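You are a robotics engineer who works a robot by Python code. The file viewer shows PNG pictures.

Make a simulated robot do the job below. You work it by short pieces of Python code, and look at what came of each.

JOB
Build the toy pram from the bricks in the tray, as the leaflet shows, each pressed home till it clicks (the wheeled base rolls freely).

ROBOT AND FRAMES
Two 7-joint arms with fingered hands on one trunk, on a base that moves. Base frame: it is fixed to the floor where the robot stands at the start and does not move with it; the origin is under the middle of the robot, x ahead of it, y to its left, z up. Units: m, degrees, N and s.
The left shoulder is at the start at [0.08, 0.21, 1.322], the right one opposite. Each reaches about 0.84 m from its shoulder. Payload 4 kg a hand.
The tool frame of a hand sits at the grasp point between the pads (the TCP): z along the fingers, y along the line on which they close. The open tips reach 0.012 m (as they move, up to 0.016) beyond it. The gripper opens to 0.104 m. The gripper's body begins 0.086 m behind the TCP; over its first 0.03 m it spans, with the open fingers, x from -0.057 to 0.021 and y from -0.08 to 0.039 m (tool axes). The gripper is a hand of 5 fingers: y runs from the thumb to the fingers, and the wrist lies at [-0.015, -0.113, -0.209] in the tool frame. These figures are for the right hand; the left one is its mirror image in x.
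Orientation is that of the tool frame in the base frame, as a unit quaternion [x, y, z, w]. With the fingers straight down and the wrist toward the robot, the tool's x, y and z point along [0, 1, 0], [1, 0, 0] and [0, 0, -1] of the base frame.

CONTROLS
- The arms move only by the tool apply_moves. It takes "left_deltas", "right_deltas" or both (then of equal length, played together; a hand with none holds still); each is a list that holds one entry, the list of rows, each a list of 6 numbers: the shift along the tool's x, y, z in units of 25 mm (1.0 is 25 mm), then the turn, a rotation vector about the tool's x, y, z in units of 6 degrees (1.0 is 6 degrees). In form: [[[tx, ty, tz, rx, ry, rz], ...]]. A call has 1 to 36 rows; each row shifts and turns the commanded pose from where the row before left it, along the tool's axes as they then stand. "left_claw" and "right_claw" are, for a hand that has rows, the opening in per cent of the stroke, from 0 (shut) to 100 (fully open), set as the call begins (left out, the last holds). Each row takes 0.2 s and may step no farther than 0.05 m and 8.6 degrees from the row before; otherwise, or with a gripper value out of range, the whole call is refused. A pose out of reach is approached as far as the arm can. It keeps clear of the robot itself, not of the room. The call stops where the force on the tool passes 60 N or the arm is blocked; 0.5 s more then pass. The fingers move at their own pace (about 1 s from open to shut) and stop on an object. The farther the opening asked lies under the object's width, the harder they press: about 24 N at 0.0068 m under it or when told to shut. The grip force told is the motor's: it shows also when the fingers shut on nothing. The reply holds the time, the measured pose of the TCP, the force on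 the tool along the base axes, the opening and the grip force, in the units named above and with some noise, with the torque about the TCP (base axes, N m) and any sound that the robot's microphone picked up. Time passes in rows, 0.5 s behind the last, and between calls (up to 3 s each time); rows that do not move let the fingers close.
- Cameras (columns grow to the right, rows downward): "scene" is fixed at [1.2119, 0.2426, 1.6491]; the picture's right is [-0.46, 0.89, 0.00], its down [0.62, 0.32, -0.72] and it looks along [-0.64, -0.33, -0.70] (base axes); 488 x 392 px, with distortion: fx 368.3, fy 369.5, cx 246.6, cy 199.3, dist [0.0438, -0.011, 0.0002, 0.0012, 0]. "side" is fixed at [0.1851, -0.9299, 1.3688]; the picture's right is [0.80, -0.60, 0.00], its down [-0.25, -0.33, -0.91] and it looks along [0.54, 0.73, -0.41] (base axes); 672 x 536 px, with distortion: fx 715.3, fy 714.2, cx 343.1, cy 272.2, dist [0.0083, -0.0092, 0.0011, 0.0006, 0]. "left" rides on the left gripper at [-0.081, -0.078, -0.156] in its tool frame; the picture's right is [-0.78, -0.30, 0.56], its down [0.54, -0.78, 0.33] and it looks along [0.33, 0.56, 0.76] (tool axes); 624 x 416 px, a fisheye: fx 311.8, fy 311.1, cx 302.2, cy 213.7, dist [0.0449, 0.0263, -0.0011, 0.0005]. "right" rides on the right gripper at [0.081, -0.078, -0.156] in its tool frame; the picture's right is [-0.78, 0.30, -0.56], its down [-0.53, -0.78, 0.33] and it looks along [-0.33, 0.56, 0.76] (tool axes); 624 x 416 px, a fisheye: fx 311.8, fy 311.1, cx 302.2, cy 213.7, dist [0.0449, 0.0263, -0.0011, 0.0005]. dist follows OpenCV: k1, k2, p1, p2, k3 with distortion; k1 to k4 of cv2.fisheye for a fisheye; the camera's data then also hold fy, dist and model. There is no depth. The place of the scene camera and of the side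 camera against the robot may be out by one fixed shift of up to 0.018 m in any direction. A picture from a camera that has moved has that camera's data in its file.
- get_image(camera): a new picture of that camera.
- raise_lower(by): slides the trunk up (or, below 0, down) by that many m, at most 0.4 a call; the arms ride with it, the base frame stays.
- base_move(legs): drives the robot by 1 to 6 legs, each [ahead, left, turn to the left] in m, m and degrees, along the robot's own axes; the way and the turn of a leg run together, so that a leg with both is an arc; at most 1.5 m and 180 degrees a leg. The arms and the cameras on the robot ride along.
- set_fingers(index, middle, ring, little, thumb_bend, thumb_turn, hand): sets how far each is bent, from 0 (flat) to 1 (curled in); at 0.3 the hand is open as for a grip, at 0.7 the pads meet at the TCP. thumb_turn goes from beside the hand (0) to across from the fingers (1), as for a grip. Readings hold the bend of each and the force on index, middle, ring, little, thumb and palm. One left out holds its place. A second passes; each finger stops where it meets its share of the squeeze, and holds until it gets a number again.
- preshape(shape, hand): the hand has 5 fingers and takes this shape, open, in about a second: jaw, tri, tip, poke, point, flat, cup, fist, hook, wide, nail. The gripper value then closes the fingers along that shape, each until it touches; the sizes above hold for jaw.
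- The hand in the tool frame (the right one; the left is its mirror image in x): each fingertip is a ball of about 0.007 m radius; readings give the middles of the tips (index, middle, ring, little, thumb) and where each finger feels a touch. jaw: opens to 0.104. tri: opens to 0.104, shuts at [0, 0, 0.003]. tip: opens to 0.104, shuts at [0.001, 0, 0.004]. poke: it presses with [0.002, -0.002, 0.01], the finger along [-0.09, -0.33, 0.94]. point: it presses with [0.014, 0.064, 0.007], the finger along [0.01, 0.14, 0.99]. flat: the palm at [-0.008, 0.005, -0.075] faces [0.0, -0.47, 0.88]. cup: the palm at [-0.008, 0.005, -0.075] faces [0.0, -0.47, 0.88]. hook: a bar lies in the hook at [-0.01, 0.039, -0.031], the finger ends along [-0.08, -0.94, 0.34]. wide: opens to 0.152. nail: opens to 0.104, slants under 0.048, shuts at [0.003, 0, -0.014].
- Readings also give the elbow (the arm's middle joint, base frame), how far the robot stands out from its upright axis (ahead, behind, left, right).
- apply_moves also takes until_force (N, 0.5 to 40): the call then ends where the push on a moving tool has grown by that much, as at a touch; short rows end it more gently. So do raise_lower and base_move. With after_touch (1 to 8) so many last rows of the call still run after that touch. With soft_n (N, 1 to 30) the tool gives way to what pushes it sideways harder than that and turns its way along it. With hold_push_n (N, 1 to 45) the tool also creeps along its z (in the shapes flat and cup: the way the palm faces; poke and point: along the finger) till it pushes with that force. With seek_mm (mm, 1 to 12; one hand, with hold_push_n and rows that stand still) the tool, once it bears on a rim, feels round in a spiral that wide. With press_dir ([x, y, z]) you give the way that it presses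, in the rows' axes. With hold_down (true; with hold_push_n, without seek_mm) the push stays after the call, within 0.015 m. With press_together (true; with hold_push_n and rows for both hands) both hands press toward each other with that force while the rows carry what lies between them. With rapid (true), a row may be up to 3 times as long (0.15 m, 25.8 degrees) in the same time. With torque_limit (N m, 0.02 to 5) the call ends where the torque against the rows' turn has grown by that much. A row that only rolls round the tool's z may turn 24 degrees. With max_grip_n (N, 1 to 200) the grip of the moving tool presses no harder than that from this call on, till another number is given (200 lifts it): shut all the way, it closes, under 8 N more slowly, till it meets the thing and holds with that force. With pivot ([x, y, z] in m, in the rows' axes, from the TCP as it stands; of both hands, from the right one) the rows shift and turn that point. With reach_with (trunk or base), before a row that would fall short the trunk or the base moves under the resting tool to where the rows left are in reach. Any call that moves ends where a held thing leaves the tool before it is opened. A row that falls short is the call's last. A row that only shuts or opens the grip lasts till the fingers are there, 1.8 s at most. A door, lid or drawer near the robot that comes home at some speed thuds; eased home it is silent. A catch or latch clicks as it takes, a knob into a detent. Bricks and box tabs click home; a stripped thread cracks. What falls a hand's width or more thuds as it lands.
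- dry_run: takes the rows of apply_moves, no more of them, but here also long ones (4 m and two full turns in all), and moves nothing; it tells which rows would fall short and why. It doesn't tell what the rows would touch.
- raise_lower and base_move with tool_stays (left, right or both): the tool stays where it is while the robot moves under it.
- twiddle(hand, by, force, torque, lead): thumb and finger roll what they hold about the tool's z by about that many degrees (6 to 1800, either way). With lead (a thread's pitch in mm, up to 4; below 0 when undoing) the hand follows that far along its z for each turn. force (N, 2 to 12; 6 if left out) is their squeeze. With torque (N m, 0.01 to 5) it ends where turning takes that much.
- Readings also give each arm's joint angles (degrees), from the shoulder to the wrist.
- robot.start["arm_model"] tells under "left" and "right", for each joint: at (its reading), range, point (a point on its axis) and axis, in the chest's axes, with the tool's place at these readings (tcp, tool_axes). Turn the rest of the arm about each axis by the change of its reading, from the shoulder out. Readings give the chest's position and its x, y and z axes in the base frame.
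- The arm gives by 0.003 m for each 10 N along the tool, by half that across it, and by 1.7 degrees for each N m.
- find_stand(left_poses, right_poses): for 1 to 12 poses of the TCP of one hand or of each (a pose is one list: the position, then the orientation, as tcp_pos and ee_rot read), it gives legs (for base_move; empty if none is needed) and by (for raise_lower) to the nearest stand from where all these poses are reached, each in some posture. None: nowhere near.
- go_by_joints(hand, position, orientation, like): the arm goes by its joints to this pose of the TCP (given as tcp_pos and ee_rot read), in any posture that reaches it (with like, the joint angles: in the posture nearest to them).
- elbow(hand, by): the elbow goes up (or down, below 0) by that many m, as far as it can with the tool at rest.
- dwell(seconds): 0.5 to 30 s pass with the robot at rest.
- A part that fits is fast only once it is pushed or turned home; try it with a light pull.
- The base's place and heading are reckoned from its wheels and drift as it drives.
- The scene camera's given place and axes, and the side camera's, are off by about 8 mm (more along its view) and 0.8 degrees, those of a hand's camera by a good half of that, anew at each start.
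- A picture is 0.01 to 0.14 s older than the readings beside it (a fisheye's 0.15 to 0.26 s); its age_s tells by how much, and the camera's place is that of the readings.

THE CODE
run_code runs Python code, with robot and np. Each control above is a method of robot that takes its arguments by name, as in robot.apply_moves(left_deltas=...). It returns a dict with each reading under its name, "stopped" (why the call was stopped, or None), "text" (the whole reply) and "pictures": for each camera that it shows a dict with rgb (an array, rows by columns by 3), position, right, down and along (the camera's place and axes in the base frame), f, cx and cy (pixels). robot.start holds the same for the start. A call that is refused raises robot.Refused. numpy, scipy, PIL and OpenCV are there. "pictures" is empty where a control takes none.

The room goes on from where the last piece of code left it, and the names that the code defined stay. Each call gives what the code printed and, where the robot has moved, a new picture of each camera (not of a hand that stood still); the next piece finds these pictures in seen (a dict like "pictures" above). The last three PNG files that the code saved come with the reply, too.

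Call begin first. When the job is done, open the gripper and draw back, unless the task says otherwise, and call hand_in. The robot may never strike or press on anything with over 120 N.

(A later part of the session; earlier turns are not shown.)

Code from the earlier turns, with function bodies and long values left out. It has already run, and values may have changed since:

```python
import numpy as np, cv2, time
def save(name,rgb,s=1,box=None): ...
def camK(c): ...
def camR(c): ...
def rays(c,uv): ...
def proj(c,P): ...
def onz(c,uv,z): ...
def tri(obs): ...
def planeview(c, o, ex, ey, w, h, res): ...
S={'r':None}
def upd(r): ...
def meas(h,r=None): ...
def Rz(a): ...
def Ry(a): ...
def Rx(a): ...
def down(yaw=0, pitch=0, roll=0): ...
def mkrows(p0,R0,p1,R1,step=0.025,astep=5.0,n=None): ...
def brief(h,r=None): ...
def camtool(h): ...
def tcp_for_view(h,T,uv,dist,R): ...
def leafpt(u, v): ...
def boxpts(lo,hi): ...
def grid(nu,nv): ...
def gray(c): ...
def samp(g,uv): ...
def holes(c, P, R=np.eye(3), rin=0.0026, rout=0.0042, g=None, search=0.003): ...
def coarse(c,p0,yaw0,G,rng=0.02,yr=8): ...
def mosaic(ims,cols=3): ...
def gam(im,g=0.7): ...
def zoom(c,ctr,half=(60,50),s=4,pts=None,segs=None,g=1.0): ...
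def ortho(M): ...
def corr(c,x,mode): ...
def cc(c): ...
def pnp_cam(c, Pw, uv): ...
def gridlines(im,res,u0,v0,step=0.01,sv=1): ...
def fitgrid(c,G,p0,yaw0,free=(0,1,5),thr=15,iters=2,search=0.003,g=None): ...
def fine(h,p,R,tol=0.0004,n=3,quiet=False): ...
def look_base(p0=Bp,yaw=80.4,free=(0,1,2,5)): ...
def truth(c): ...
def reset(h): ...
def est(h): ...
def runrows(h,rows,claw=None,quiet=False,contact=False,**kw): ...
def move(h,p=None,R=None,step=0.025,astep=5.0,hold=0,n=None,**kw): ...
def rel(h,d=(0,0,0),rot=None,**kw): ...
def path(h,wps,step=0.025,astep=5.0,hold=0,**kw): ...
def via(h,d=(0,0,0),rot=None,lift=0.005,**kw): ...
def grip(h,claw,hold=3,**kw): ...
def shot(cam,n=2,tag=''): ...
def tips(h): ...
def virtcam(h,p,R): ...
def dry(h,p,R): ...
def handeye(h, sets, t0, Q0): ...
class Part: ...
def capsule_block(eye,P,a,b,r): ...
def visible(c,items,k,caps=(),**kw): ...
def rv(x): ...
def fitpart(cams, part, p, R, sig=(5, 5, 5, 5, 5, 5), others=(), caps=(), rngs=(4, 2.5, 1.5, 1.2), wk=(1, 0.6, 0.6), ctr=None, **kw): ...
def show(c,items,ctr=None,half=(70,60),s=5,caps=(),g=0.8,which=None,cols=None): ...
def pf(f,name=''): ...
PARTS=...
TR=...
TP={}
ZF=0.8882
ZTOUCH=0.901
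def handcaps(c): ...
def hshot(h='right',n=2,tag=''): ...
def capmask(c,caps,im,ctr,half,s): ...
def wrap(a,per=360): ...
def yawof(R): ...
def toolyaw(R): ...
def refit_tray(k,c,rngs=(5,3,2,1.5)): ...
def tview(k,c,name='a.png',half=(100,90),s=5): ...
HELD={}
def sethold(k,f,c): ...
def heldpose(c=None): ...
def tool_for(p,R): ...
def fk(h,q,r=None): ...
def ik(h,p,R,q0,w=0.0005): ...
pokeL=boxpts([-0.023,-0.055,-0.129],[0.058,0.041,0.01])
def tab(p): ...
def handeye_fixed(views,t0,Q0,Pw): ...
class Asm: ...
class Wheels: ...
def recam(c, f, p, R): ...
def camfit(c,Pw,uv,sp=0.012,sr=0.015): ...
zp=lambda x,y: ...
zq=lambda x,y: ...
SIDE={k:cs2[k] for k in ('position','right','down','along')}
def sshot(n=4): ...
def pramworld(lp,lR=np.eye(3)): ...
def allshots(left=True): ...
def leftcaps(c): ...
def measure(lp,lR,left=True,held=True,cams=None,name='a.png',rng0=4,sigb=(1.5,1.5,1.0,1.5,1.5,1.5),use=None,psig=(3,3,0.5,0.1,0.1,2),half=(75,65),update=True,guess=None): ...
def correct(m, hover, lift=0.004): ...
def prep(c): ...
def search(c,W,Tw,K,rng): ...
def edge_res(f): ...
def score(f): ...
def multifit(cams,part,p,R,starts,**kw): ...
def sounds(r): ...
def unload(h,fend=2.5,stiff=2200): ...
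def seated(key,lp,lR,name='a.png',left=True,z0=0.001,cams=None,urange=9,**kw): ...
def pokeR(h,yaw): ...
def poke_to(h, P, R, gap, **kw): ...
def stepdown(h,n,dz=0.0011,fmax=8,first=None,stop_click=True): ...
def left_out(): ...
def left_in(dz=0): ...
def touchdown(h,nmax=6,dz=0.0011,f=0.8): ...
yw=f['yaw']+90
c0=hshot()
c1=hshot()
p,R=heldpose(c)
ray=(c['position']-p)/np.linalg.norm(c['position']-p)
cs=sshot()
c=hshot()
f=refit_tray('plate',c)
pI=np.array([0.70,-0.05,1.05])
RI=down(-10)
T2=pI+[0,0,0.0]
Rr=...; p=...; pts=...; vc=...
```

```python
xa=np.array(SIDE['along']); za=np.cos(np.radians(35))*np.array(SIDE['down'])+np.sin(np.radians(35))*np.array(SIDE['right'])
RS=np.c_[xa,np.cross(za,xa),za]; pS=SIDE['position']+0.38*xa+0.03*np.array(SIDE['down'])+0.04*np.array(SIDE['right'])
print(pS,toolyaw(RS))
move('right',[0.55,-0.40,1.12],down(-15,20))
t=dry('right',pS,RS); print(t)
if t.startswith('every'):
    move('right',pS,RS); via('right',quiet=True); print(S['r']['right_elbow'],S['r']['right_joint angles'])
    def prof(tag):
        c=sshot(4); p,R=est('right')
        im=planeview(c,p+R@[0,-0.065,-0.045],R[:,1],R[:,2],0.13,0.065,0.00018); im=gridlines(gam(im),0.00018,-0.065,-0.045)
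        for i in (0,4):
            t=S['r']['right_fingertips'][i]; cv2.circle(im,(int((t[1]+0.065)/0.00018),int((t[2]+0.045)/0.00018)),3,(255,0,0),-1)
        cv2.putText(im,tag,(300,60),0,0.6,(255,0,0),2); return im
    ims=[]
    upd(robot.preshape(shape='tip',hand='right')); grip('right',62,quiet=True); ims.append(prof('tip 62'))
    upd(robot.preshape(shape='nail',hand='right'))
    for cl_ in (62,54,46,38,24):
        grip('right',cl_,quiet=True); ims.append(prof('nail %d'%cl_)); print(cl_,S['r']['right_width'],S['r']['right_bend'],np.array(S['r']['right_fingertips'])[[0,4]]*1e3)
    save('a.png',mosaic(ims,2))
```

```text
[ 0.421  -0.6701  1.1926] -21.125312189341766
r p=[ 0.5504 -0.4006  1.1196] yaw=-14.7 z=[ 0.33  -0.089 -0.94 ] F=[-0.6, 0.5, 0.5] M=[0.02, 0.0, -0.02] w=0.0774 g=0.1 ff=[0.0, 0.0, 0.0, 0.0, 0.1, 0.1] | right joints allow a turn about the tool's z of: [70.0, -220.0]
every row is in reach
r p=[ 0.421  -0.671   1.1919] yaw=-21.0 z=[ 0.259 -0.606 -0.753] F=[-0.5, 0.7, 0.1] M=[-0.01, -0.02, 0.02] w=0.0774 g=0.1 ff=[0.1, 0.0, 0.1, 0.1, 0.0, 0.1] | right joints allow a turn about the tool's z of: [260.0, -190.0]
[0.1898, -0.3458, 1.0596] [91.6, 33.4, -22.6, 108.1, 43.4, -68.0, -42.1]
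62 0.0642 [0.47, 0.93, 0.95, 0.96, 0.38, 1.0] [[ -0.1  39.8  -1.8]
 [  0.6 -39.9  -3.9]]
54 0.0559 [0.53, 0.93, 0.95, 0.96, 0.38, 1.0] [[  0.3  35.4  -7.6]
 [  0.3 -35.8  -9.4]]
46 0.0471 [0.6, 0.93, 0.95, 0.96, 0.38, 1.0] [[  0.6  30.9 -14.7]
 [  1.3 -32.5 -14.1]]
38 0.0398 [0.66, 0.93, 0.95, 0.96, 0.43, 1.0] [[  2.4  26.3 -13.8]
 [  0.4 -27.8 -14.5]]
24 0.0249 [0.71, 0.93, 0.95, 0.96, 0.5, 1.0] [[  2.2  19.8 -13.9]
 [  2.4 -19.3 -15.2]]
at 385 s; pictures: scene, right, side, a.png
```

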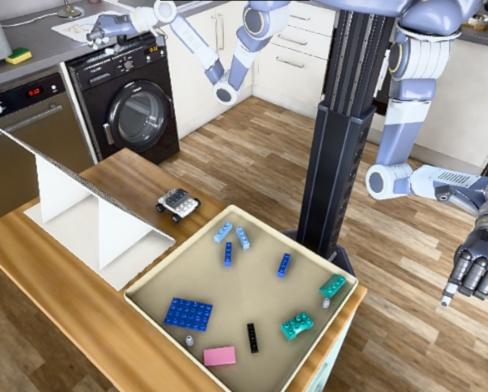

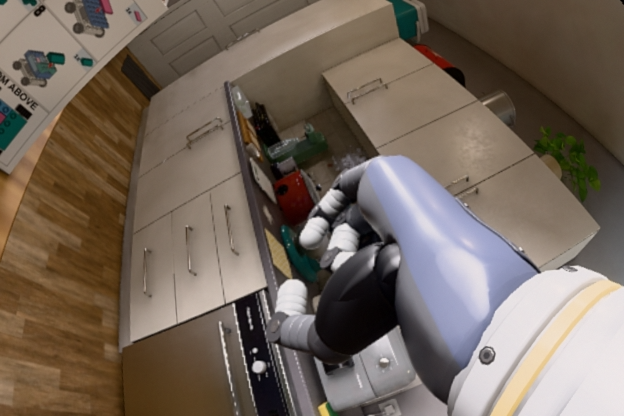

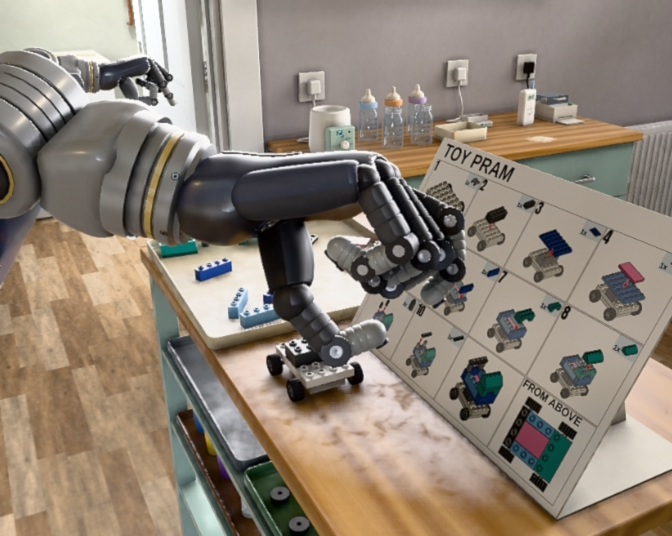

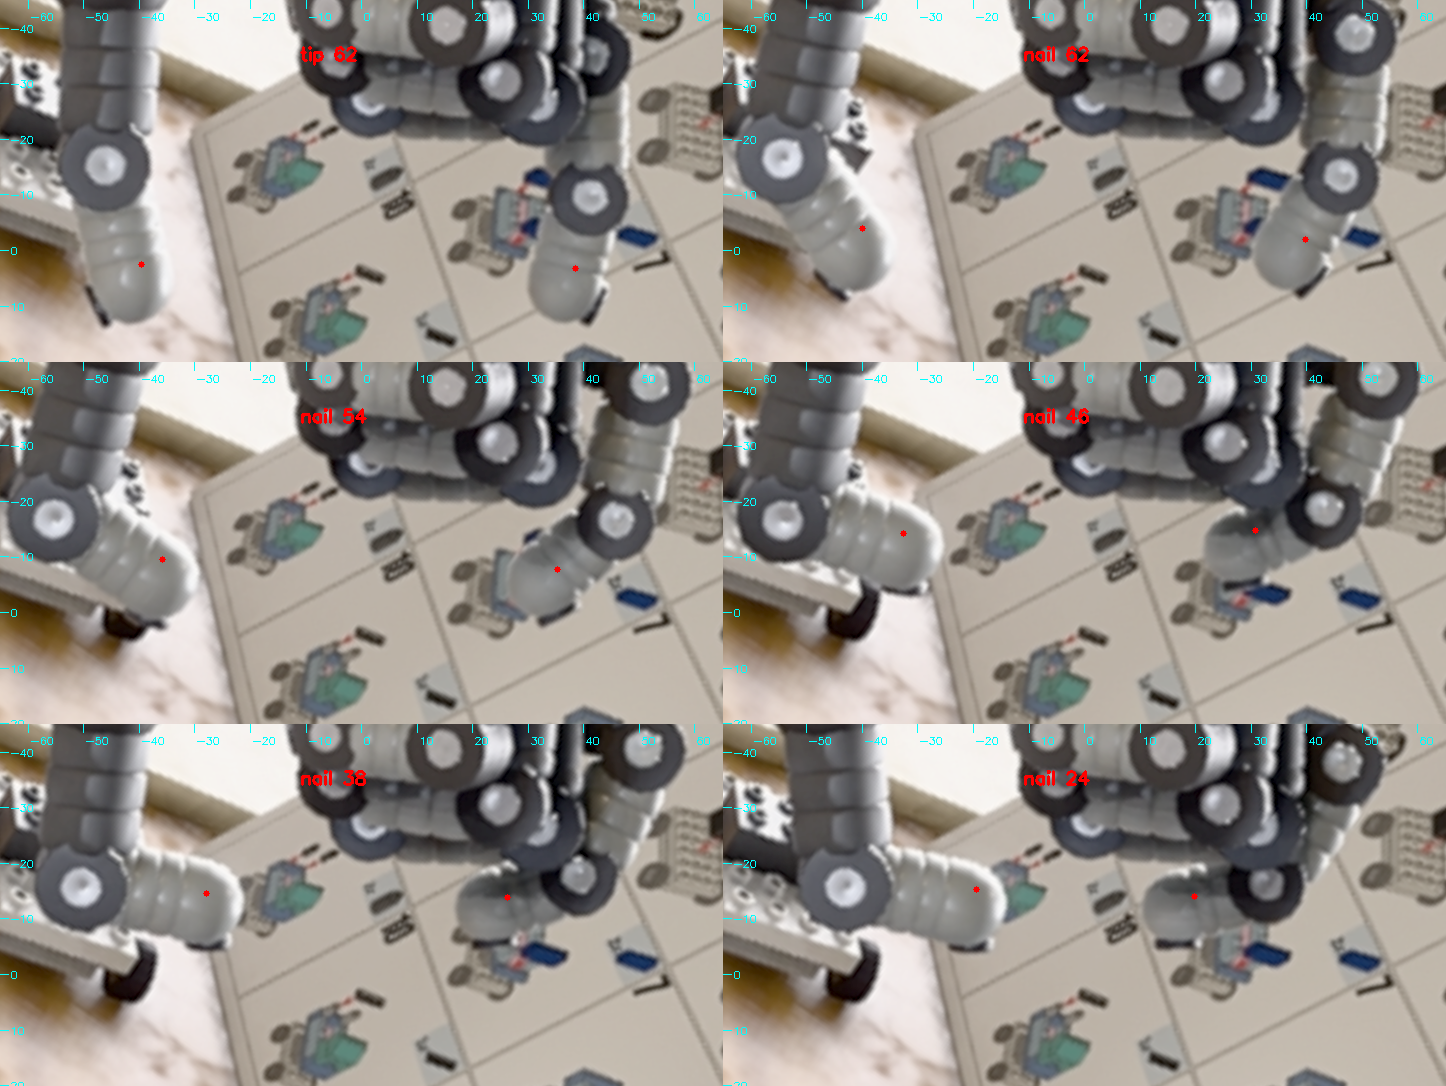

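```python
upd(robot.preshape(shape='tri',hand='right'))
path('right',[([0.55,-0.40,1.12],down(-15,20)),([0.72,-0.10,1.03],down(10))],claw=80)
r=upd(robot.raise_lower(by=-0.07)); reset('right'); reset('left'); print(r['trunk travel left (down, up)'],r['left_elbow'],r['right_elbow'],r['right_tcp_pos'])
move('right',[0.87,-0.05,0.96],down(15)); via('right',quiet=True)
c=hshot()
def find_tray(k,c,p0=None,yaws=(0,),rng=0.012,st=0.006):
    pn=TR[k][0]; f0=TP[k]; p0=f0['p'][:2] if p0 is None else np.array(p0); best=None
    for dy in yaws:
        for a in np.arange(-rng,rng+1e-9,st):
            for b in np.arange(-rng,rng+1e-9,st):
                f=fitpart([c],PARTS[pn],np.r_[p0+[a,b],ZF],Rz(yawof(f0['R'])+dy),sig=(5,5,0.2,0,0,5 if pn!='round' else 0),rngs=(6,3,1.5)); s=score(f)
                if best is None or s>best[0]: best=(s,f)
    TP[k]=best[1]; return refit_tray(k,c,(2,1.5))
im=planeview(c,[0.98,0.05,ZF+0.008],[0,-1,0],[-1,0,0],0.2,0.2,0.0004)
save('b.png',im)
f=find_tray('plate',c,[0.888,-0.052],yaws=(0,-5)); tview('plate',c)
```

```text
r p=[ 0.7223 -0.0984  1.0304] yaw=9.8 z=[ 0.004  0.002 -1.   ] F=[0.5, 0.9, -0.2] M=[0.02, -0.01, -0.01] w=0.0854 g=0.1 ff=[0.0, 0.0, 0.1, 0.1, 0.1, 0.0] | right joints allow a turn about the tool's z of: [140.0, -130.0]
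[-0.627, 0.213] [0.3795, 0.2521, 0.9661] [0.4016, -0.3011, 1.0269] [0.7215, -0.0986, 0.9606]
r p=[ 0.8699 -0.0488  0.9597] yaw=14.8 z=[-0.003 -0.008 -1.   ] F=[-0.4, 0.8, -1.3] M=[0.0, -0.03, -0.01] w=0.0854 g=0.1 ff=[0.0, 0.1, 0.1, 0.1, 0.0, 0.0] | right joints allow a turn about the tool's z of: [60.0, -40.0]
plate p [ 0.8923 -0.0488  0.8886] yaw -73.02 tilt [0. 0.] sd [0.1  0.06 0.2  0.   0.   0.08] rms 0.34 inl 0.79 n 564
at 398 s; pictures: scene, right, left, side, b.png, a.png
```

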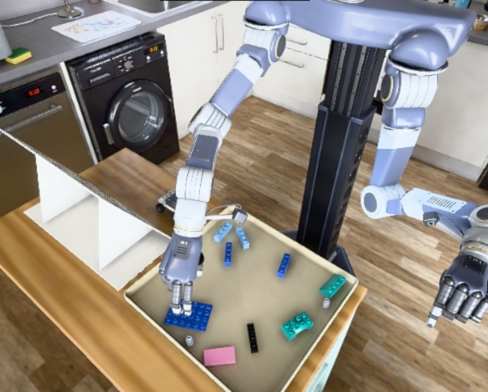

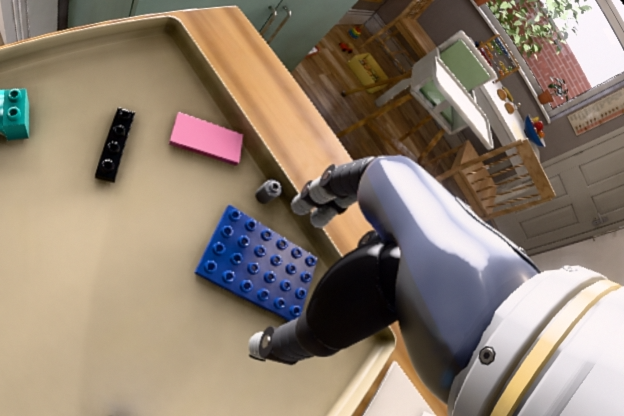

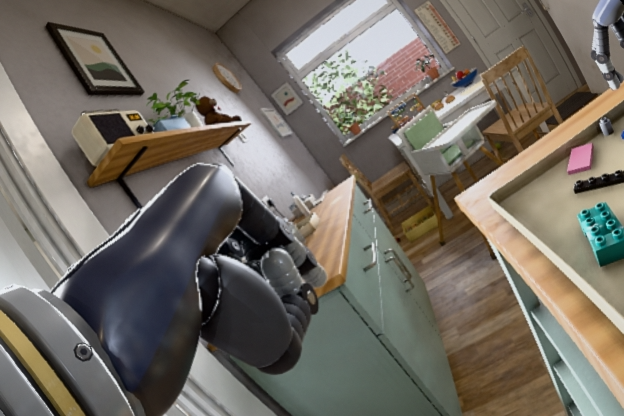

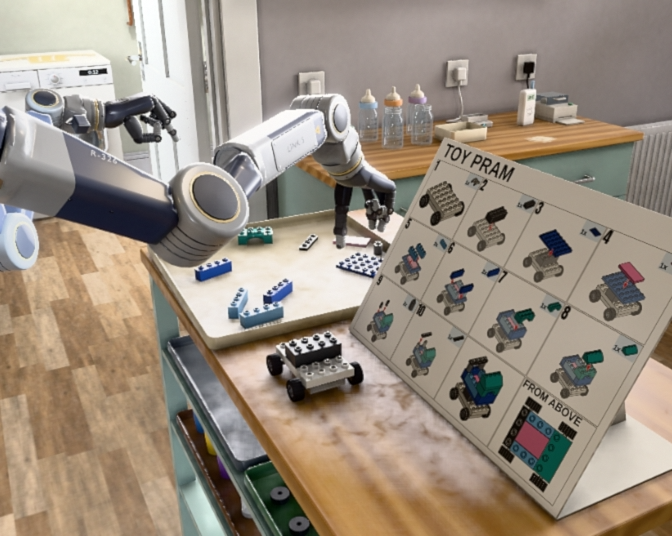

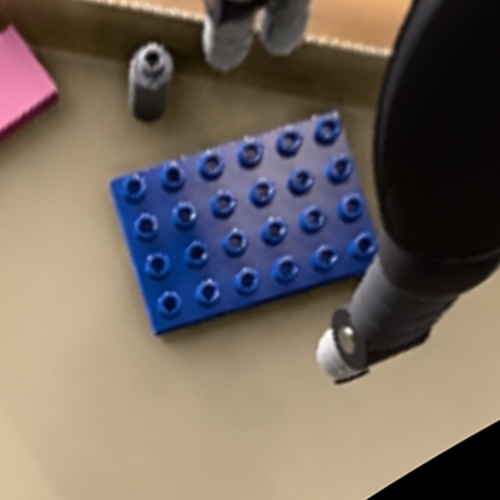

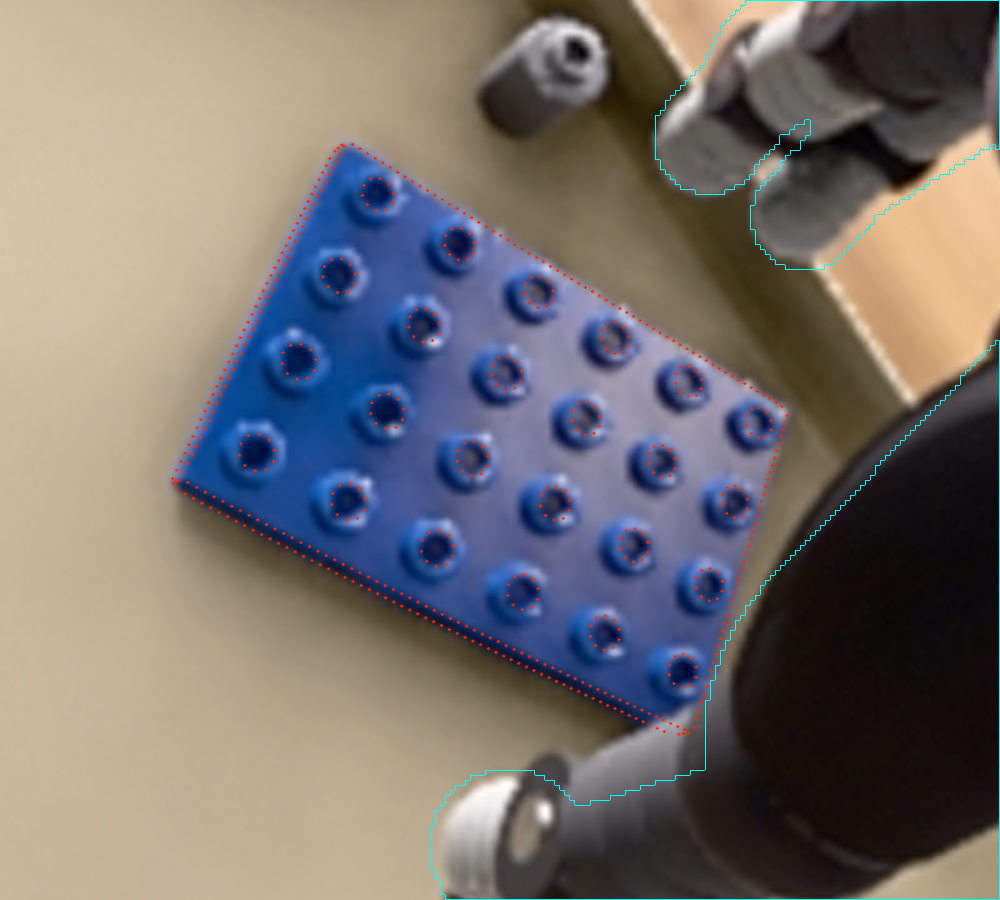

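```python
f=TP['plate']; yw=f['yaw']+90
move('right',np.r_[f['p'][:2],0.925],down(yw),step=0.01,claw=17,hold=3)
rel('right',(0,0,-0.02),step=0.002,until_force=2)
r=rel('right',(0,0,-0.0011),hold=2); print(r['right_mean force'],r.get('right_touch'))
if r['right_mean force'][2]<2: r=rel('right',(0,0,-0.0011),hold=2); print(r['right_mean force'])
d=np.array([0.815,-0.025])-f['p'][:2]
r=rel('right',np.r_[d,0],step=0.006,hold=1,contact=True)
rel('right',(0,0,0.045),step=0.008)
grip('right',76,quiet=True)
c=hshot(); f=find_tray('plate',c,[0.815,-0.025],rng=0.006); tview('plate',c)
```

```text
r p=[ 0.8928 -0.0502  0.9245] yaw=16.8 z=[-0.003 -0.    -1.   ] F=[0.7, 0.6, 0.8] M=[0.02, -0.01, 0.0] w=0.0165 g=0.0 ff=[0.0, 0.0, 0.1, 0.0, 0.0, 0.0] | right joints allow a turn about the tool's z of: [40.0, -20.0]
r p=[ 0.8918 -0.0483  0.9092] yaw=16.8 z=[-0.003 -0.    -1.   ] F=[0.1, -0.1, 1.2] M=[0.02, 0.0, -0.01] w=0.019 g=0.1 ff=[0.3, 0.3, 0.1, 0.1, 0.0, 0.0] STOP:stopped in row 10 (right hand): the force on the tool changed by as much as was asked; the commanded pose now lies on the row's line, as far along as the tool got | right joints allow a turn about the tool's z of: [40.0, -20.0] / stopped in row 10 (right hand): the force on the tool changed by as much as was asked; the commanded pose now lies on the row's line, as far along as the tool got
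r p=[ 0.8921 -0.049   0.9097] yaw=17.0 z=[-0.001 -0.002 -1.   ] F=[-0.2, 0.6, 2.7] M=[0.01, -0.02, 0.01] w=0.0189 g=0.0 ff=[0.0, 2.2, 0.1, 0.0, 0.1, 0.0] | right joints allow a turn about the tool's z of: [40.0, -20.0]
[0.21, 0.52, 2.08] [None, [-0.0093, 0.0163, 0.0101], None, None, None]
r p=[ 0.8149 -0.0255  0.9088] yaw=16.8 z=[ 0.001  0.002 -1.   ] F=[0.5, 0.5, 2.3] M=[0.0, -0.01, 0.04] w=0.0185 g=0.1 ff=[0.1, 2.2, 0.0, 0.1, 0.1, 0.0] | right joints allow a turn about the tool's z of: [80.0, -60.0]
r p=[ 0.8143 -0.0256  0.9534] yaw=16.8 z=[-0.002  0.001 -1.   ] F=[0.5, 0.0, 0.6] M=[0.02, 0.0, 0.0] w=0.0186 g=0.1 ff=[0.0, 0.1, 0.0, 0.1, 0.0, 0.0] | right joints allow a turn about the tool's z of: [80.0, -60.0]
plate p [ 0.814  -0.0252  0.8884] yaw -72.64 tilt [0. 0.] sd [0.1  0.06 0.2  0.   0.   0.09] rms 0.35 inl 0.78 n 510
at 410 s; pictures: scene, right, side, a.png
```

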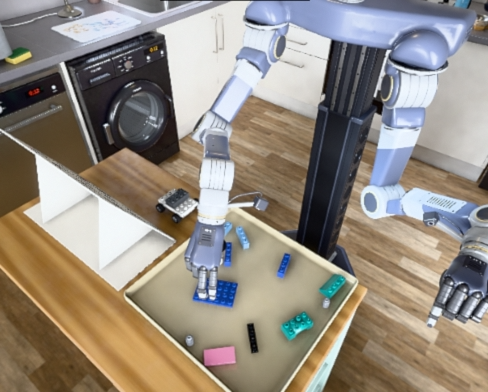

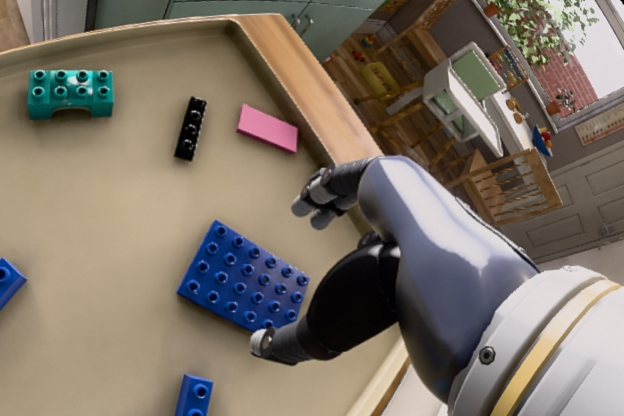

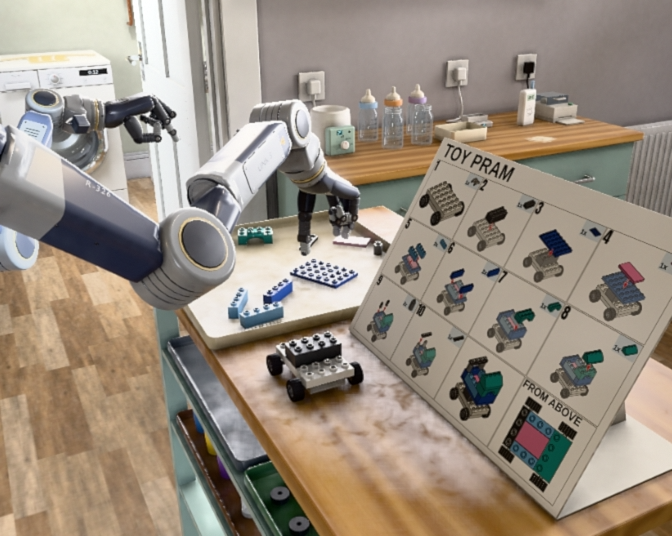

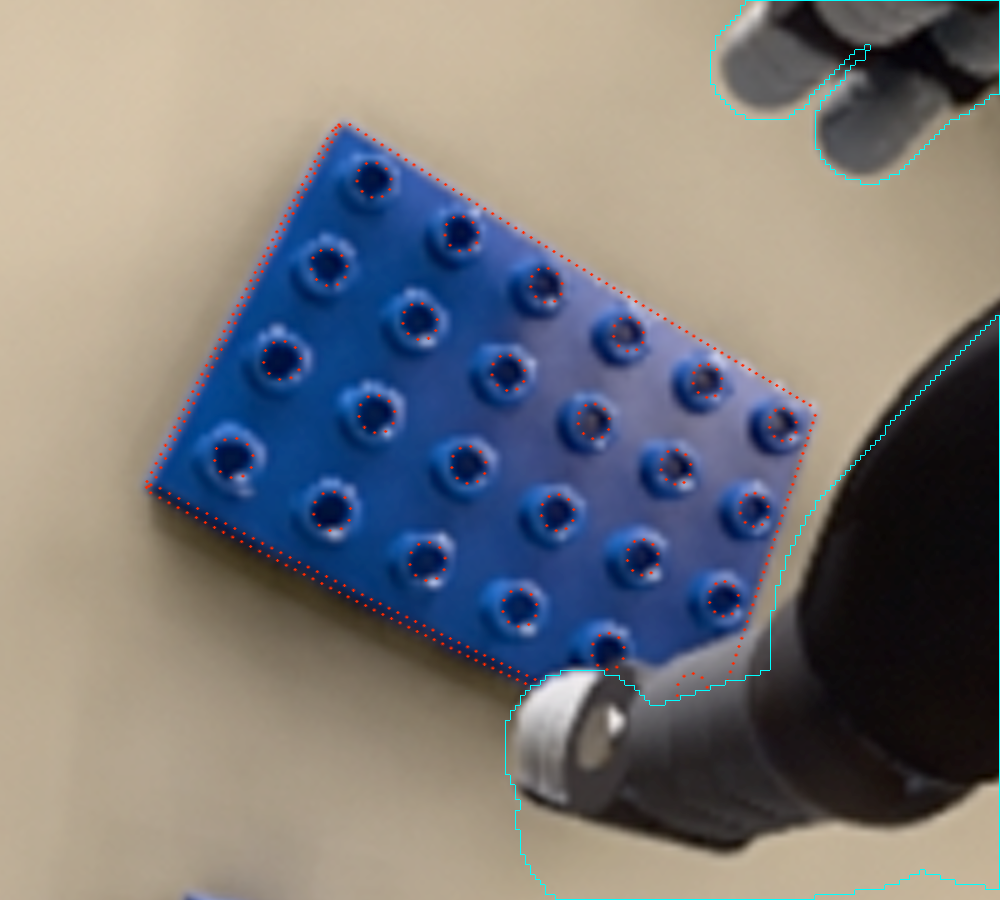

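```python
def held_fit(c,zs=(0,2,4,9),sig=(2,2,2,3,3,3),name='a.png'):
    p,R=heldpose(c); ray=(c['position']-p)/np.linalg.norm(c['position']-p)
    f=multifit([c],HELD['part'],p,R,[ray*d*1e-3 for d in (-2,2)]+[np.array([0,0,-d*1e-3]) for d in zs],sig=sig,rngs=(3,2,1.5,1.2)); pf(f); print(f['scores'])
    print('in tool',(c['tR'].T@(f['p']-c['tp'])*1e3).round(1),'touch',S['r'].get('right_touch'),'tips',(c['tips'][[0,1,4]]*1e3).round(1).tolist())
    cs=sshot(); it=[(HELD['part'],f['p'],f['R'])]; cs['caps']=c['caps']
    save(name,mosaic([show(c,it,half=(90,80),s=4),show(cs,it,half=(45,40),s=8)],2)); return f
f=TP['plate']; yw=f['yaw']+90
move('right',np.r_[f['p'][:2],0.915],down(yw),step=0.01,claw=70,until_force=3)
move('right',np.r_[f['p'][:2],ZTOUCH+0.002],down(yw),step=0.004,until_force=3,hold=1)
r=rel('right',n=1,hold=5,hold_push_n=3); print(r.get('right_touch'),r['right_fingertips'])
r=grip('right',0,hold=5,max_grip_n=4,hold_push_n=3); print(r.get('right_touch'),r['right_fingertips'])
c1=hshot(); f=refit_tray('plate',c1,(3,2,1.5)); sethold('plate',f,c1)
rel('right',(0,0,0.016),step=0.008,hold=1)
c=hshot(); f=held_fit(c,zs=(0,2,4,15))
```

```text
r p=[ 0.8136 -0.0263  0.9151] yaw=17.6 z=[-0.004 -0.002 -1.   ] F=[0.0, -0.7, 0.0] M=[0.02, 0.0, 0.03] w=0.0731 g=0.1 ff=[0.0, 0.0, 0.0, 0.0, 0.1, 0.1] | right joints allow a turn about the tool's z of: [80.0, -60.0]
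r p=[ 0.8135 -0.025   0.9019] yaw=17.6 z=[-0.002 -0.003 -1.   ] F=[-0.3, -0.1, 0.2] M=[0.03, 0.02, 0.0] w=0.0731 g=0.0 ff=[0.1, 0.1, 0.1, 0.1, 0.1, 0.0] | right joints allow a turn about the tool's z of: [80.0, -60.0]
r p=[ 0.8137 -0.0254  0.9009] yaw=17.4 z=[ 0.003  0.    -1.   ] F=[-0.2, -0.5, 3.1] M=[-0.01, -0.17, -0.01] w=0.0732 g=0.1 ff=[0.0, 3.9, 0.0, 0.0, 0.0, 0.1] | right joints allow a turn about the tool's z of: [80.0, -60.0]
[None, [-0.0103, 0.0446, 0.0118], None, None, None] [[0.0094, 0.0438, 0.0047], [-0.0095, 0.0429, 0.0042], [-0.0251, -0.0066, -0.0554], [-0.0372, -0.008, -0.0621], [-0.0002, -0.0442, 0.0032]]
r p=[ 0.8135 -0.0254  0.9013] yaw=17.4 z=[-0.004  0.001 -1.   ] F=[0.3, -1.0, 2.4] M=[0.0, -0.05, 0.0] w=0.06 g=4.0 ff=[1.2, 2.4, 0.0, 0.0, 3.5, 0.0] | right joints allow a turn about the tool's z of: [80.0, -60.0]
[[0.009, 0.0327, 0.0061], [-0.0097, 0.0331, 0.0087], None, None, [0.0002, -0.0317, 0.0063]] [[0.0081, 0.0377, 0.0038], [-0.0088, 0.0372, 0.0043], [-0.0251, -0.006, -0.0616], [-0.0356, -0.0063, -0.0677], [0.0004, -0.037, 0.0031]]
plate p [ 0.8145 -0.0262  0.888 ] yaw -72.76 tilt [0. 0.] sd [0.12 0.05 0.2  0.   0.   0.09] rms 0.32 inl 0.80 n 360
held plate t [-1.08  0.74 13.27] long axis [-1.     -0.0028 -0.002 ] up [ 0.002 -0.004 -1.   ]
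r p=[ 0.8149 -0.0258  0.9119] yaw=17.6 z=[-0.004 -0.002 -1.   ] F=[-0.6, 0.3, -0.8] M=[0.0, 0.02, 0.01] w=0.0404 g=0.1 ff=[0.0, 0.1, 0.0, 0.0, 0.0, 0.1] STOP:stopped in row 3 (right hand): the held thing left the tool; the commanded pose is now the measured one | right joints allow a turn about the tool's z of: [80.0, -60.0] / stopped in row 3 (right hand): the held thing left the tool; the commanded pose is now the measured one
 p [ 0.8147 -0.0271  0.8875] yaw -73.18 tilt [0.24 0.97] sd [0.15 0.07 0.26 0.24 0.32 0.11] rms 0.30 inl 0.79 n 385
[ 21.  53.  58.  74.  75. 146.]
in tool [-1.2 -0.5 24.4] touch None tips [[8.5, 13.7, 3.8], [-9.9, 15.5, 4.1], [-0.2, -18.3, 2.2]]
at 420 s; pictures: scene, right, side, a.png
```

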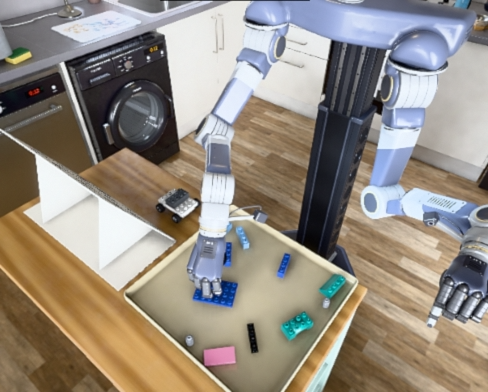

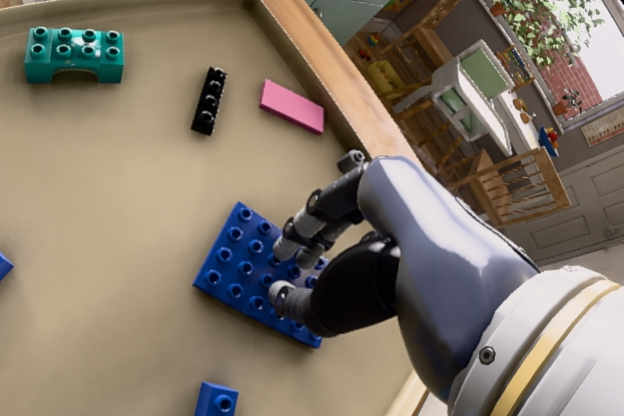

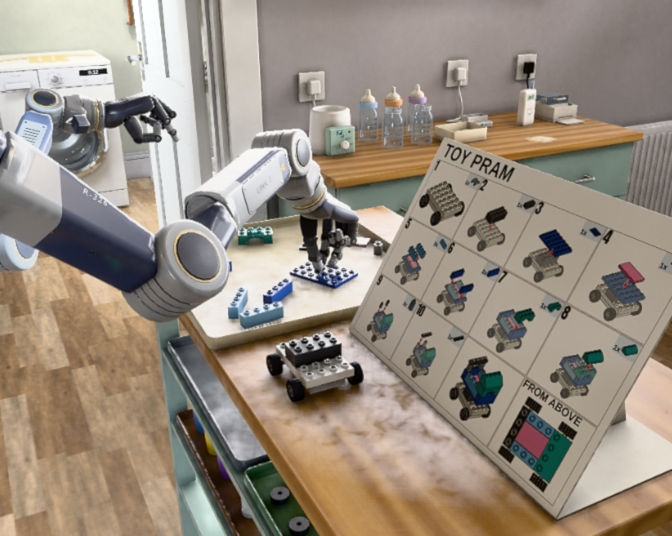

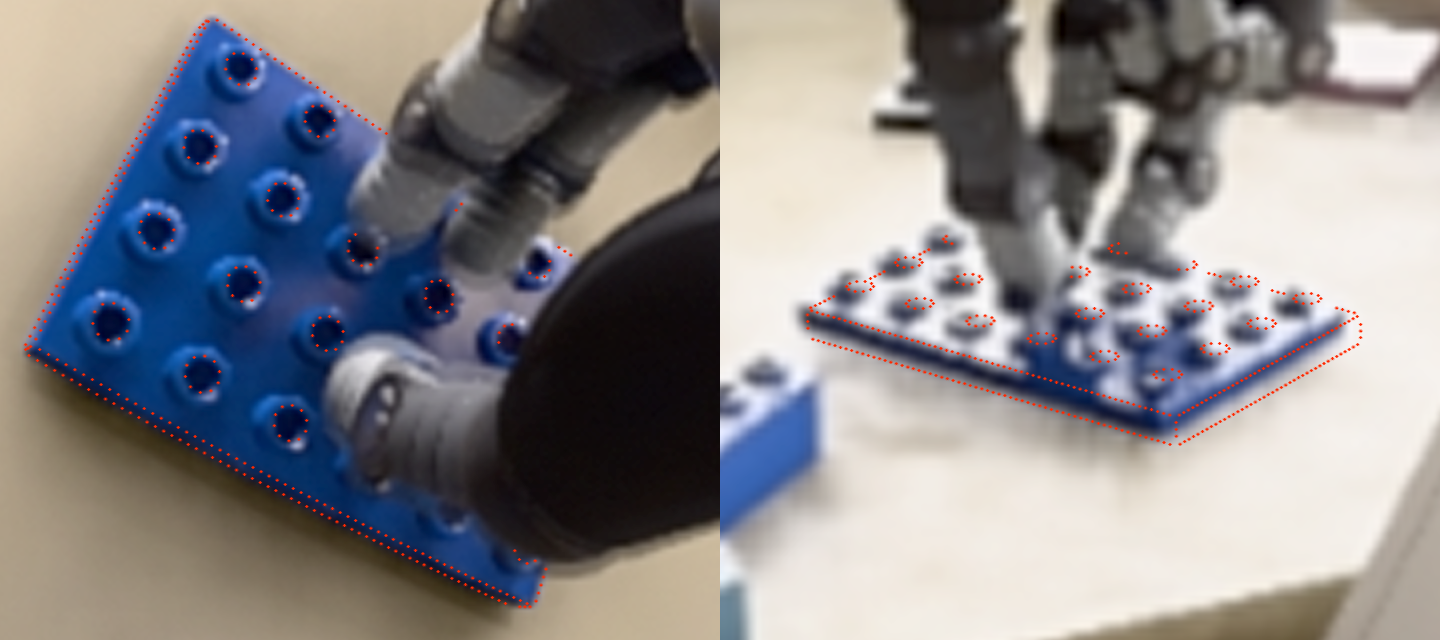

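```python
rel('right',(0,0,0.03),step=0.01,quiet=True)
upd(robot.preshape(shape='tip',hand='right'))
P=np.array([0.755,0.085])
def floor_probe(claw,pitch):
    R=down(-40,pitch); move('right',np.r_[P,0.915],R,claw=claw,hold=3,quiet=True,max_grip_n=200)
    T=np.array(S['r']['right_fingertips']); z0=ZF+0.0125+max(-(R@T[0])[2],-(R@T[4])[2])
    move('right',np.r_[P,z0],R,step=0.006,quiet=True)
    r=rel('right',n=1,hold=8,hold_push_n=2.5,quiet=True)
    T=np.array(r['right_fingertips']); to=r.get('right_touch') or [None]*5
    for i in (0,4):
        if to[i] is not None:
            d=(np.array(to[i])-T[i])*1e3; print(r['right_shape'],claw,'pitch',pitch,'finger',i,'w',r['right_width'],'tip',(T[i]*1e3).round(1),'touch-tip',d.round(1),'centre z',round((meas('right')[0]+meas('right')[1]@T[i])[2],4),'f',r['right_finger forces'][i])
    rel('right',(0,0,0.012),step=0.006,quiet=True)
for cl_ in (93,62):
    for pt in (-3,3): floor_probe(cl_,pt)
upd(robot.preshape(shape='nail',hand='right'))
for cl_ in (60,40):
    for pt in (-3,3): floor_probe(cl_,pt)
rel('right',(0,0,0.03))
```

```text
tip 93 pitch -3 finger 0 w 0.096 tip [ 0.  56.6  2.8] touch-tip [-0.1 -0.5  6.7] centre z 0.8942 f 1.8
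tip 93 pitch 3 finger 4 w 0.0952 tip [  0.  -55.5   3. ] touch-tip [ 0.4 -1.6  6.6] centre z 0.8944 f 2.3
tip 62 pitch -3 finger 0 w 0.0673 tip [-0.3 38.9  4.3] touch-tip [3.8 3.4 7.3] centre z 0.8973 f 4.1
tip 62 pitch 3 finger 4 w 0.0637 tip [  0.1 -40.4   2.5] touch-tip [ 3.1 -4.5  8.9] centre z 0.8981 f 2.5
nail 60 pitch -3 finger 0 w 0.0625 tip [ 0.4 38.8 -2.7] touch-tip [ 2.5 -0.2  7.3] centre z 0.8962 f 2.2
nail 60 pitch 3 finger 4 w 0.0627 tip [ -0.2 -38.7  -4.5] touch-tip [-3.6 -1.3 10.3] centre z 0.8994 f 2.8
nail 40 pitch -3 finger 0 w 0.0418 tip [  1.5  27.8 -13.9] touch-tip [ 3.4 -3.8  8.1] centre z 0.8962 f 2.3
nail 40 pitch 3 finger 4 w 0.0417 tip [  0.3 -27.6 -15. ] touch-tip [-2.2 -2.6  8.2] centre z 0.8971 f 3.1
r p=[0.7555 0.0833 0.9243] yaw=-39.9 z=[ 0.038 -0.033 -0.999] F=[0.4, -0.5, -0.6] M=[-0.03, -0.07, 0.01] w=0.0429 g=0.0 ff=[0.1, 0.0, 0.0, 0.1, 0.0, 0.0] | right joints allow a turn about the tool's z of: [20.0, -140.0]
at 466 s; pictures: scene, right, side
```

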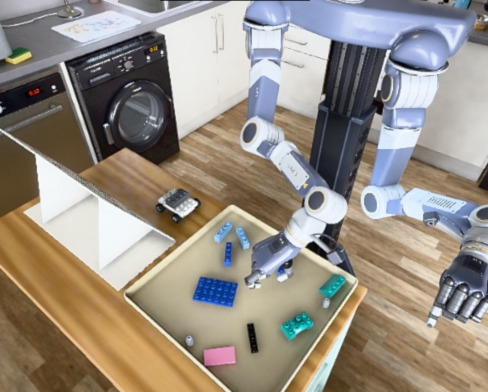

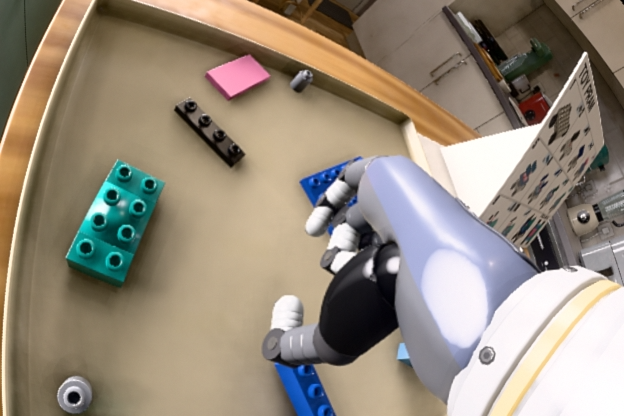

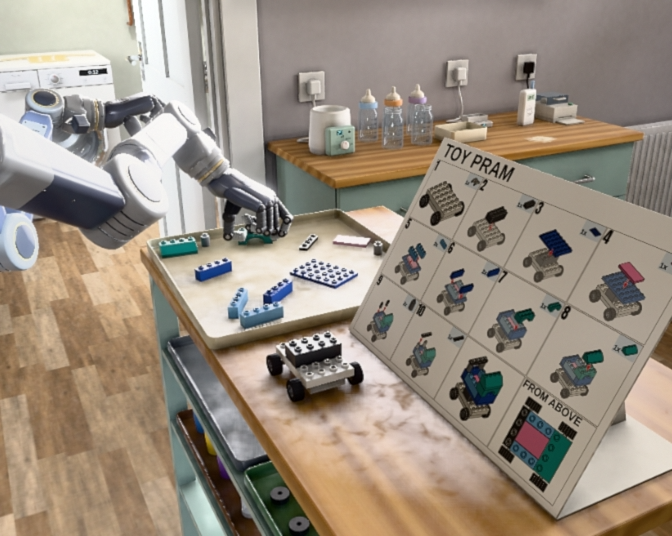

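```python
upd(robot.preshape(shape='tri',hand='right'))
f=TP['plate']; yw=f['yaw']+90
move('right',np.r_[f['p'][:2],0.945],down(yw),claw=72); via('right',quiet=True)
c=hshot(); f=find_tray('plate',c,rng=0); yw=f['yaw']+90
move('right',np.r_[f['p'][:2],ZTOUCH+0.0008],down(yw),step=0.006,until_force=3,hold=1)
grip('right',50,max_grip_n=3)
rel('right',rot=(0,0,48),astep=3,hold=1)
grip('right',72); rel('right',(0,0,0.04),step=0.01,claw=72)
TP['plate']['R']=Rz(48)@TP['plate']['R']; f=TP['plate']
move('right',np.r_[f['p'][:2],0.945],down(yawof(f['R'])),claw=100,max_grip_n=200); via('right',quiet=True)
c=hshot(); f=find_tray('plate',c,yaws=(0,-5),rng=0.006); tview('plate',c)
```

```text
r p=[ 0.8151 -0.0269  0.9443] yaw=17.1 z=[ 0.001  0.002 -1.   ] F=[-0.9, 0.2, -0.4] M=[0.02, 0.01, -0.01] w=0.0743 g=0.0 ff=[0.0, 0.0, 0.0, 0.1, 0.1, 0.1] | right joints allow a turn about the tool's z of: [80.0, -60.0]
plate p [ 0.8136 -0.0274  0.8881] yaw -72.76 tilt [0. 0.] sd [0.1  0.06 0.21 0.   0.   0.08] rms 0.34 inl 0.81 n 464
r p=[ 0.8136 -0.0277  0.9005] yaw=17.0 z=[ 0.004 -0.005 -1.   ] F=[0.0, -0.2, 0.8] M=[0.01, -0.01, 0.0] w=0.0743 g=0.0 ff=[0.1, 0.2, 0.0, 0.0, 0.0, 0.0] | right joints allow a turn about the tool's z of: [80.0, -60.0]
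r p=[ 0.8136 -0.0278  0.9018] yaw=17.0 z=[ 0.004 -0.005 -1.   ] F=[0.8, -0.6, 1.3] M=[0.01, -0.03, -0.01] w=0.0574 g=3.4 ff=[0.9, 1.8, 0.1, 0.0, 2.2, 0.0] | right joints allow a turn about the tool's z of: [80.0, -60.0]
r p=[ 0.8134 -0.0273  0.9022] yaw=65.2 z=[-0.003 -0.003 -1.   ] F=[-0.6, 0.4, 3.1] M=[-0.02, 0.03, -0.07] w=0.0569 g=3.3 ff=[1.3, 1.5, 0.1, 0.0, 3.1, 0.0] | right joints allow a turn about the tool's z of: [120.0, -10.0]
r p=[ 0.812  -0.0269  0.9022] yaw=65.2 z=[-0.002 -0.002 -1.   ] F=[-0.4, -1.2, -0.2] M=[0.0, 0.0, 0.0] w=0.0758 g=0.0 ff=[0.0, 0.0, 0.0, 0.0, 0.0, 0.1] | right joints allow a turn about the tool's z of: [120.0, -10.0]
r p=[ 0.814  -0.0274  0.9415] yaw=65.2 z=[-0.002 -0.002 -1.   ] F=[0.3, -0.5, 0.0] M=[-0.03, 0.0, -0.02] w=0.0752 g=0.0 ff=[0.1, 0.0, 0.0, 0.1, 0.0, 0.1] | right joints allow a turn about the tool's z of: [130.0, -20.0]
r p=[ 0.8135 -0.0277  0.9455] yaw=-25.2 z=[-0.002 -0.004 -1.   ] F=[-0.4, -0.1, -0.1] M=[-0.02, -0.03, -0.02] w=0.098 g=0.0 ff=[0.1, 0.0, 0.0, 0.0, 0.0, 0.0] | right joints allow a turn about the tool's z of: [40.0, -110.0]
plate p [ 0.8115 -0.0274  0.8882] yaw -29.46 tilt [0. 0.] sd [0.05 0.09 0.17 0.   0.   0.08] rms 0.37 inl 0.71 n 531
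at 487 s; pictures: scene, right, side, a.png
```

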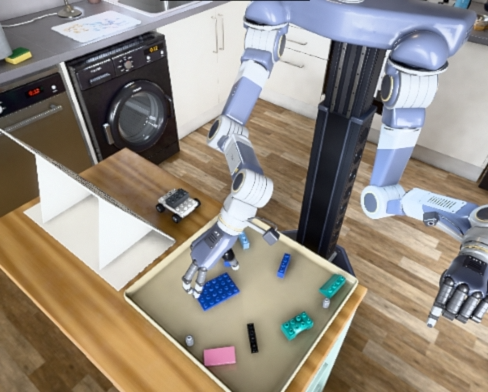

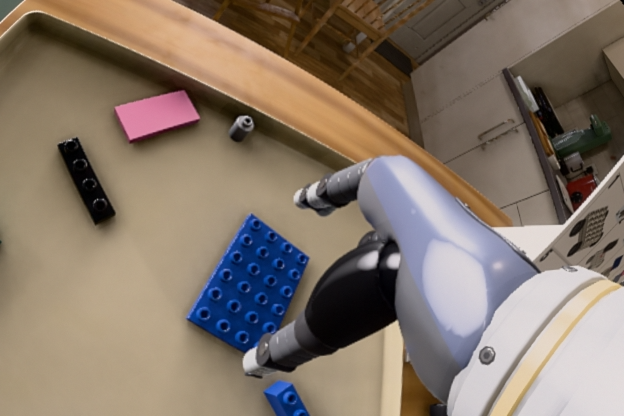

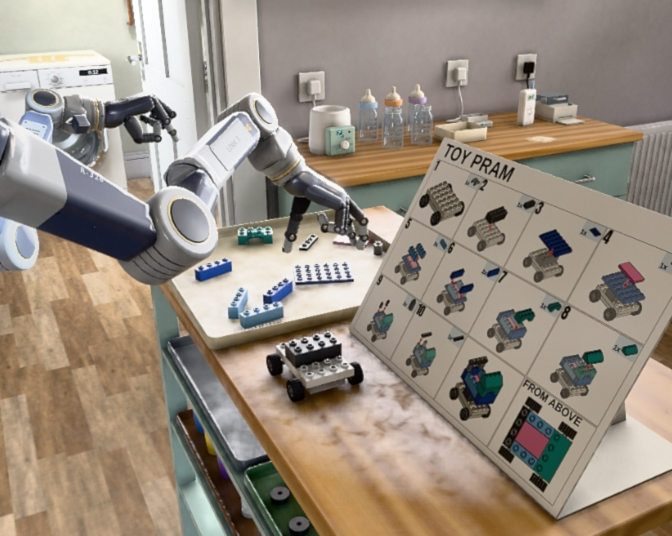

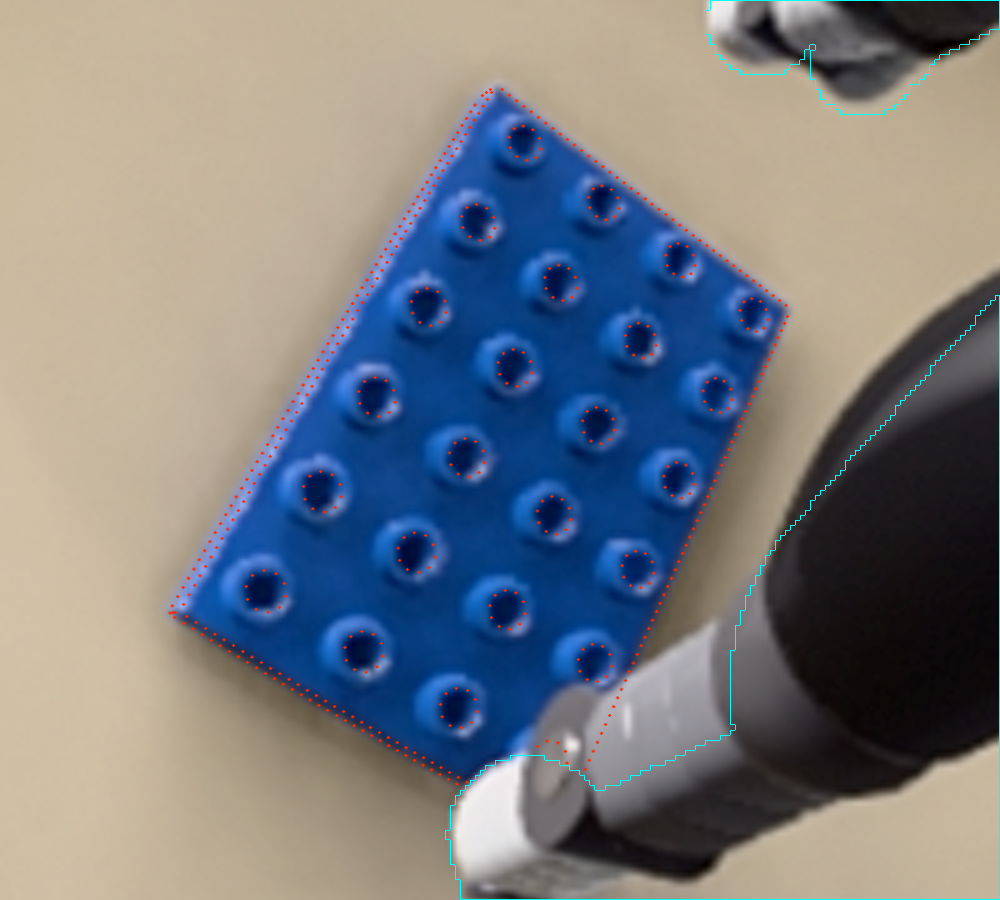

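```python
f=TP['plate']; yw=f['yaw']; T=np.array(S['r']['right_fingertips']); print(T[[0,1,4]]*1e3)
pt=np.degrees((max(T[0,2],T[1,2])-T[4,2])/0.116); R=down(yw,pt); print('pitch',pt)
ctr=np.array([0,(0.5*(T[0,1]+T[1,1])+T[4,1])/2,0])
move('right',np.r_[f['p'][:2],0.912]-R@ctr,R,step=0.008,until_force=3)
c=hshot(); f=refit_tray('plate',c,(3,2,1.5)); R=down(f['yaw'],pt)
move('right',np.r_[f['p'][:2],0.900]-R@ctr,R,step=0.003,until_force=2)
r=rel('right',n=1,hold=8,hold_push_n=3); print(r.get('right_touch'),r['right_fingertips'])
```

```text
[[  8.5  53.3   3.7]
 [ -9.5  58.6   4.4]
 [ -1.2 -59.5   2.6]]
pitch 0.8890724407202432
r p=[ 0.8113 -0.0281  0.9125] yaw=-29.4 z=[ 0.009 -0.007 -1.   ] F=[-0.2, 0.2, -0.9] M=[0.01, -0.01, 0.0] w=0.098 g=0.0 ff=[0.0, 0.0, 0.0, 0.0, 0.0, 0.0] | right joints allow a turn about the tool's z of: [30.0, -110.0]
plate p [ 0.812  -0.0269  0.8883] yaw -29.57 tilt [-0.  0.] sd [0.05 0.09 0.16 0.   0.   0.07] rms 0.36 inl 0.70 n 475
r p=[ 0.8144 -0.0276  0.8996] yaw=-29.4 z=[ 0.009 -0.007 -1.   ] F=[-0.1, -0.2, 0.1] M=[0.0, 0.01, 0.04] w=0.098 g=0.0 ff=[0.1, 0.2, 0.1, 0.0, 0.1, 0.0] | right joints allow a turn about the tool's z of: [30.0, -110.0]
r p=[ 0.8145 -0.0278  0.9001] yaw=-29.4 z=[ 0.015 -0.014 -1.   ] F=[-0.1, -0.7, 2.3] M=[-0.11, -0.12, -0.05] w=0.0964 g=0.0 ff=[0.2, 2.4, 0.0, 0.0, 0.3, 0.0] | right joints allow a turn about the tool's z of: [30.0, -110.0]
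[None, [-0.0101, 0.0626, 0.0111], None, None, [0.0008, -0.0585, 0.0087]] [[0.0085, 0.0533, 0.0037], [-0.0095, 0.0586, 0.0044], [-0.025, -0.0078, -0.0557], [-0.036, -0.0081, -0.0623], [0.0001, -0.0586, 0.001]]
at 493 s; pictures: scene, right, side
```

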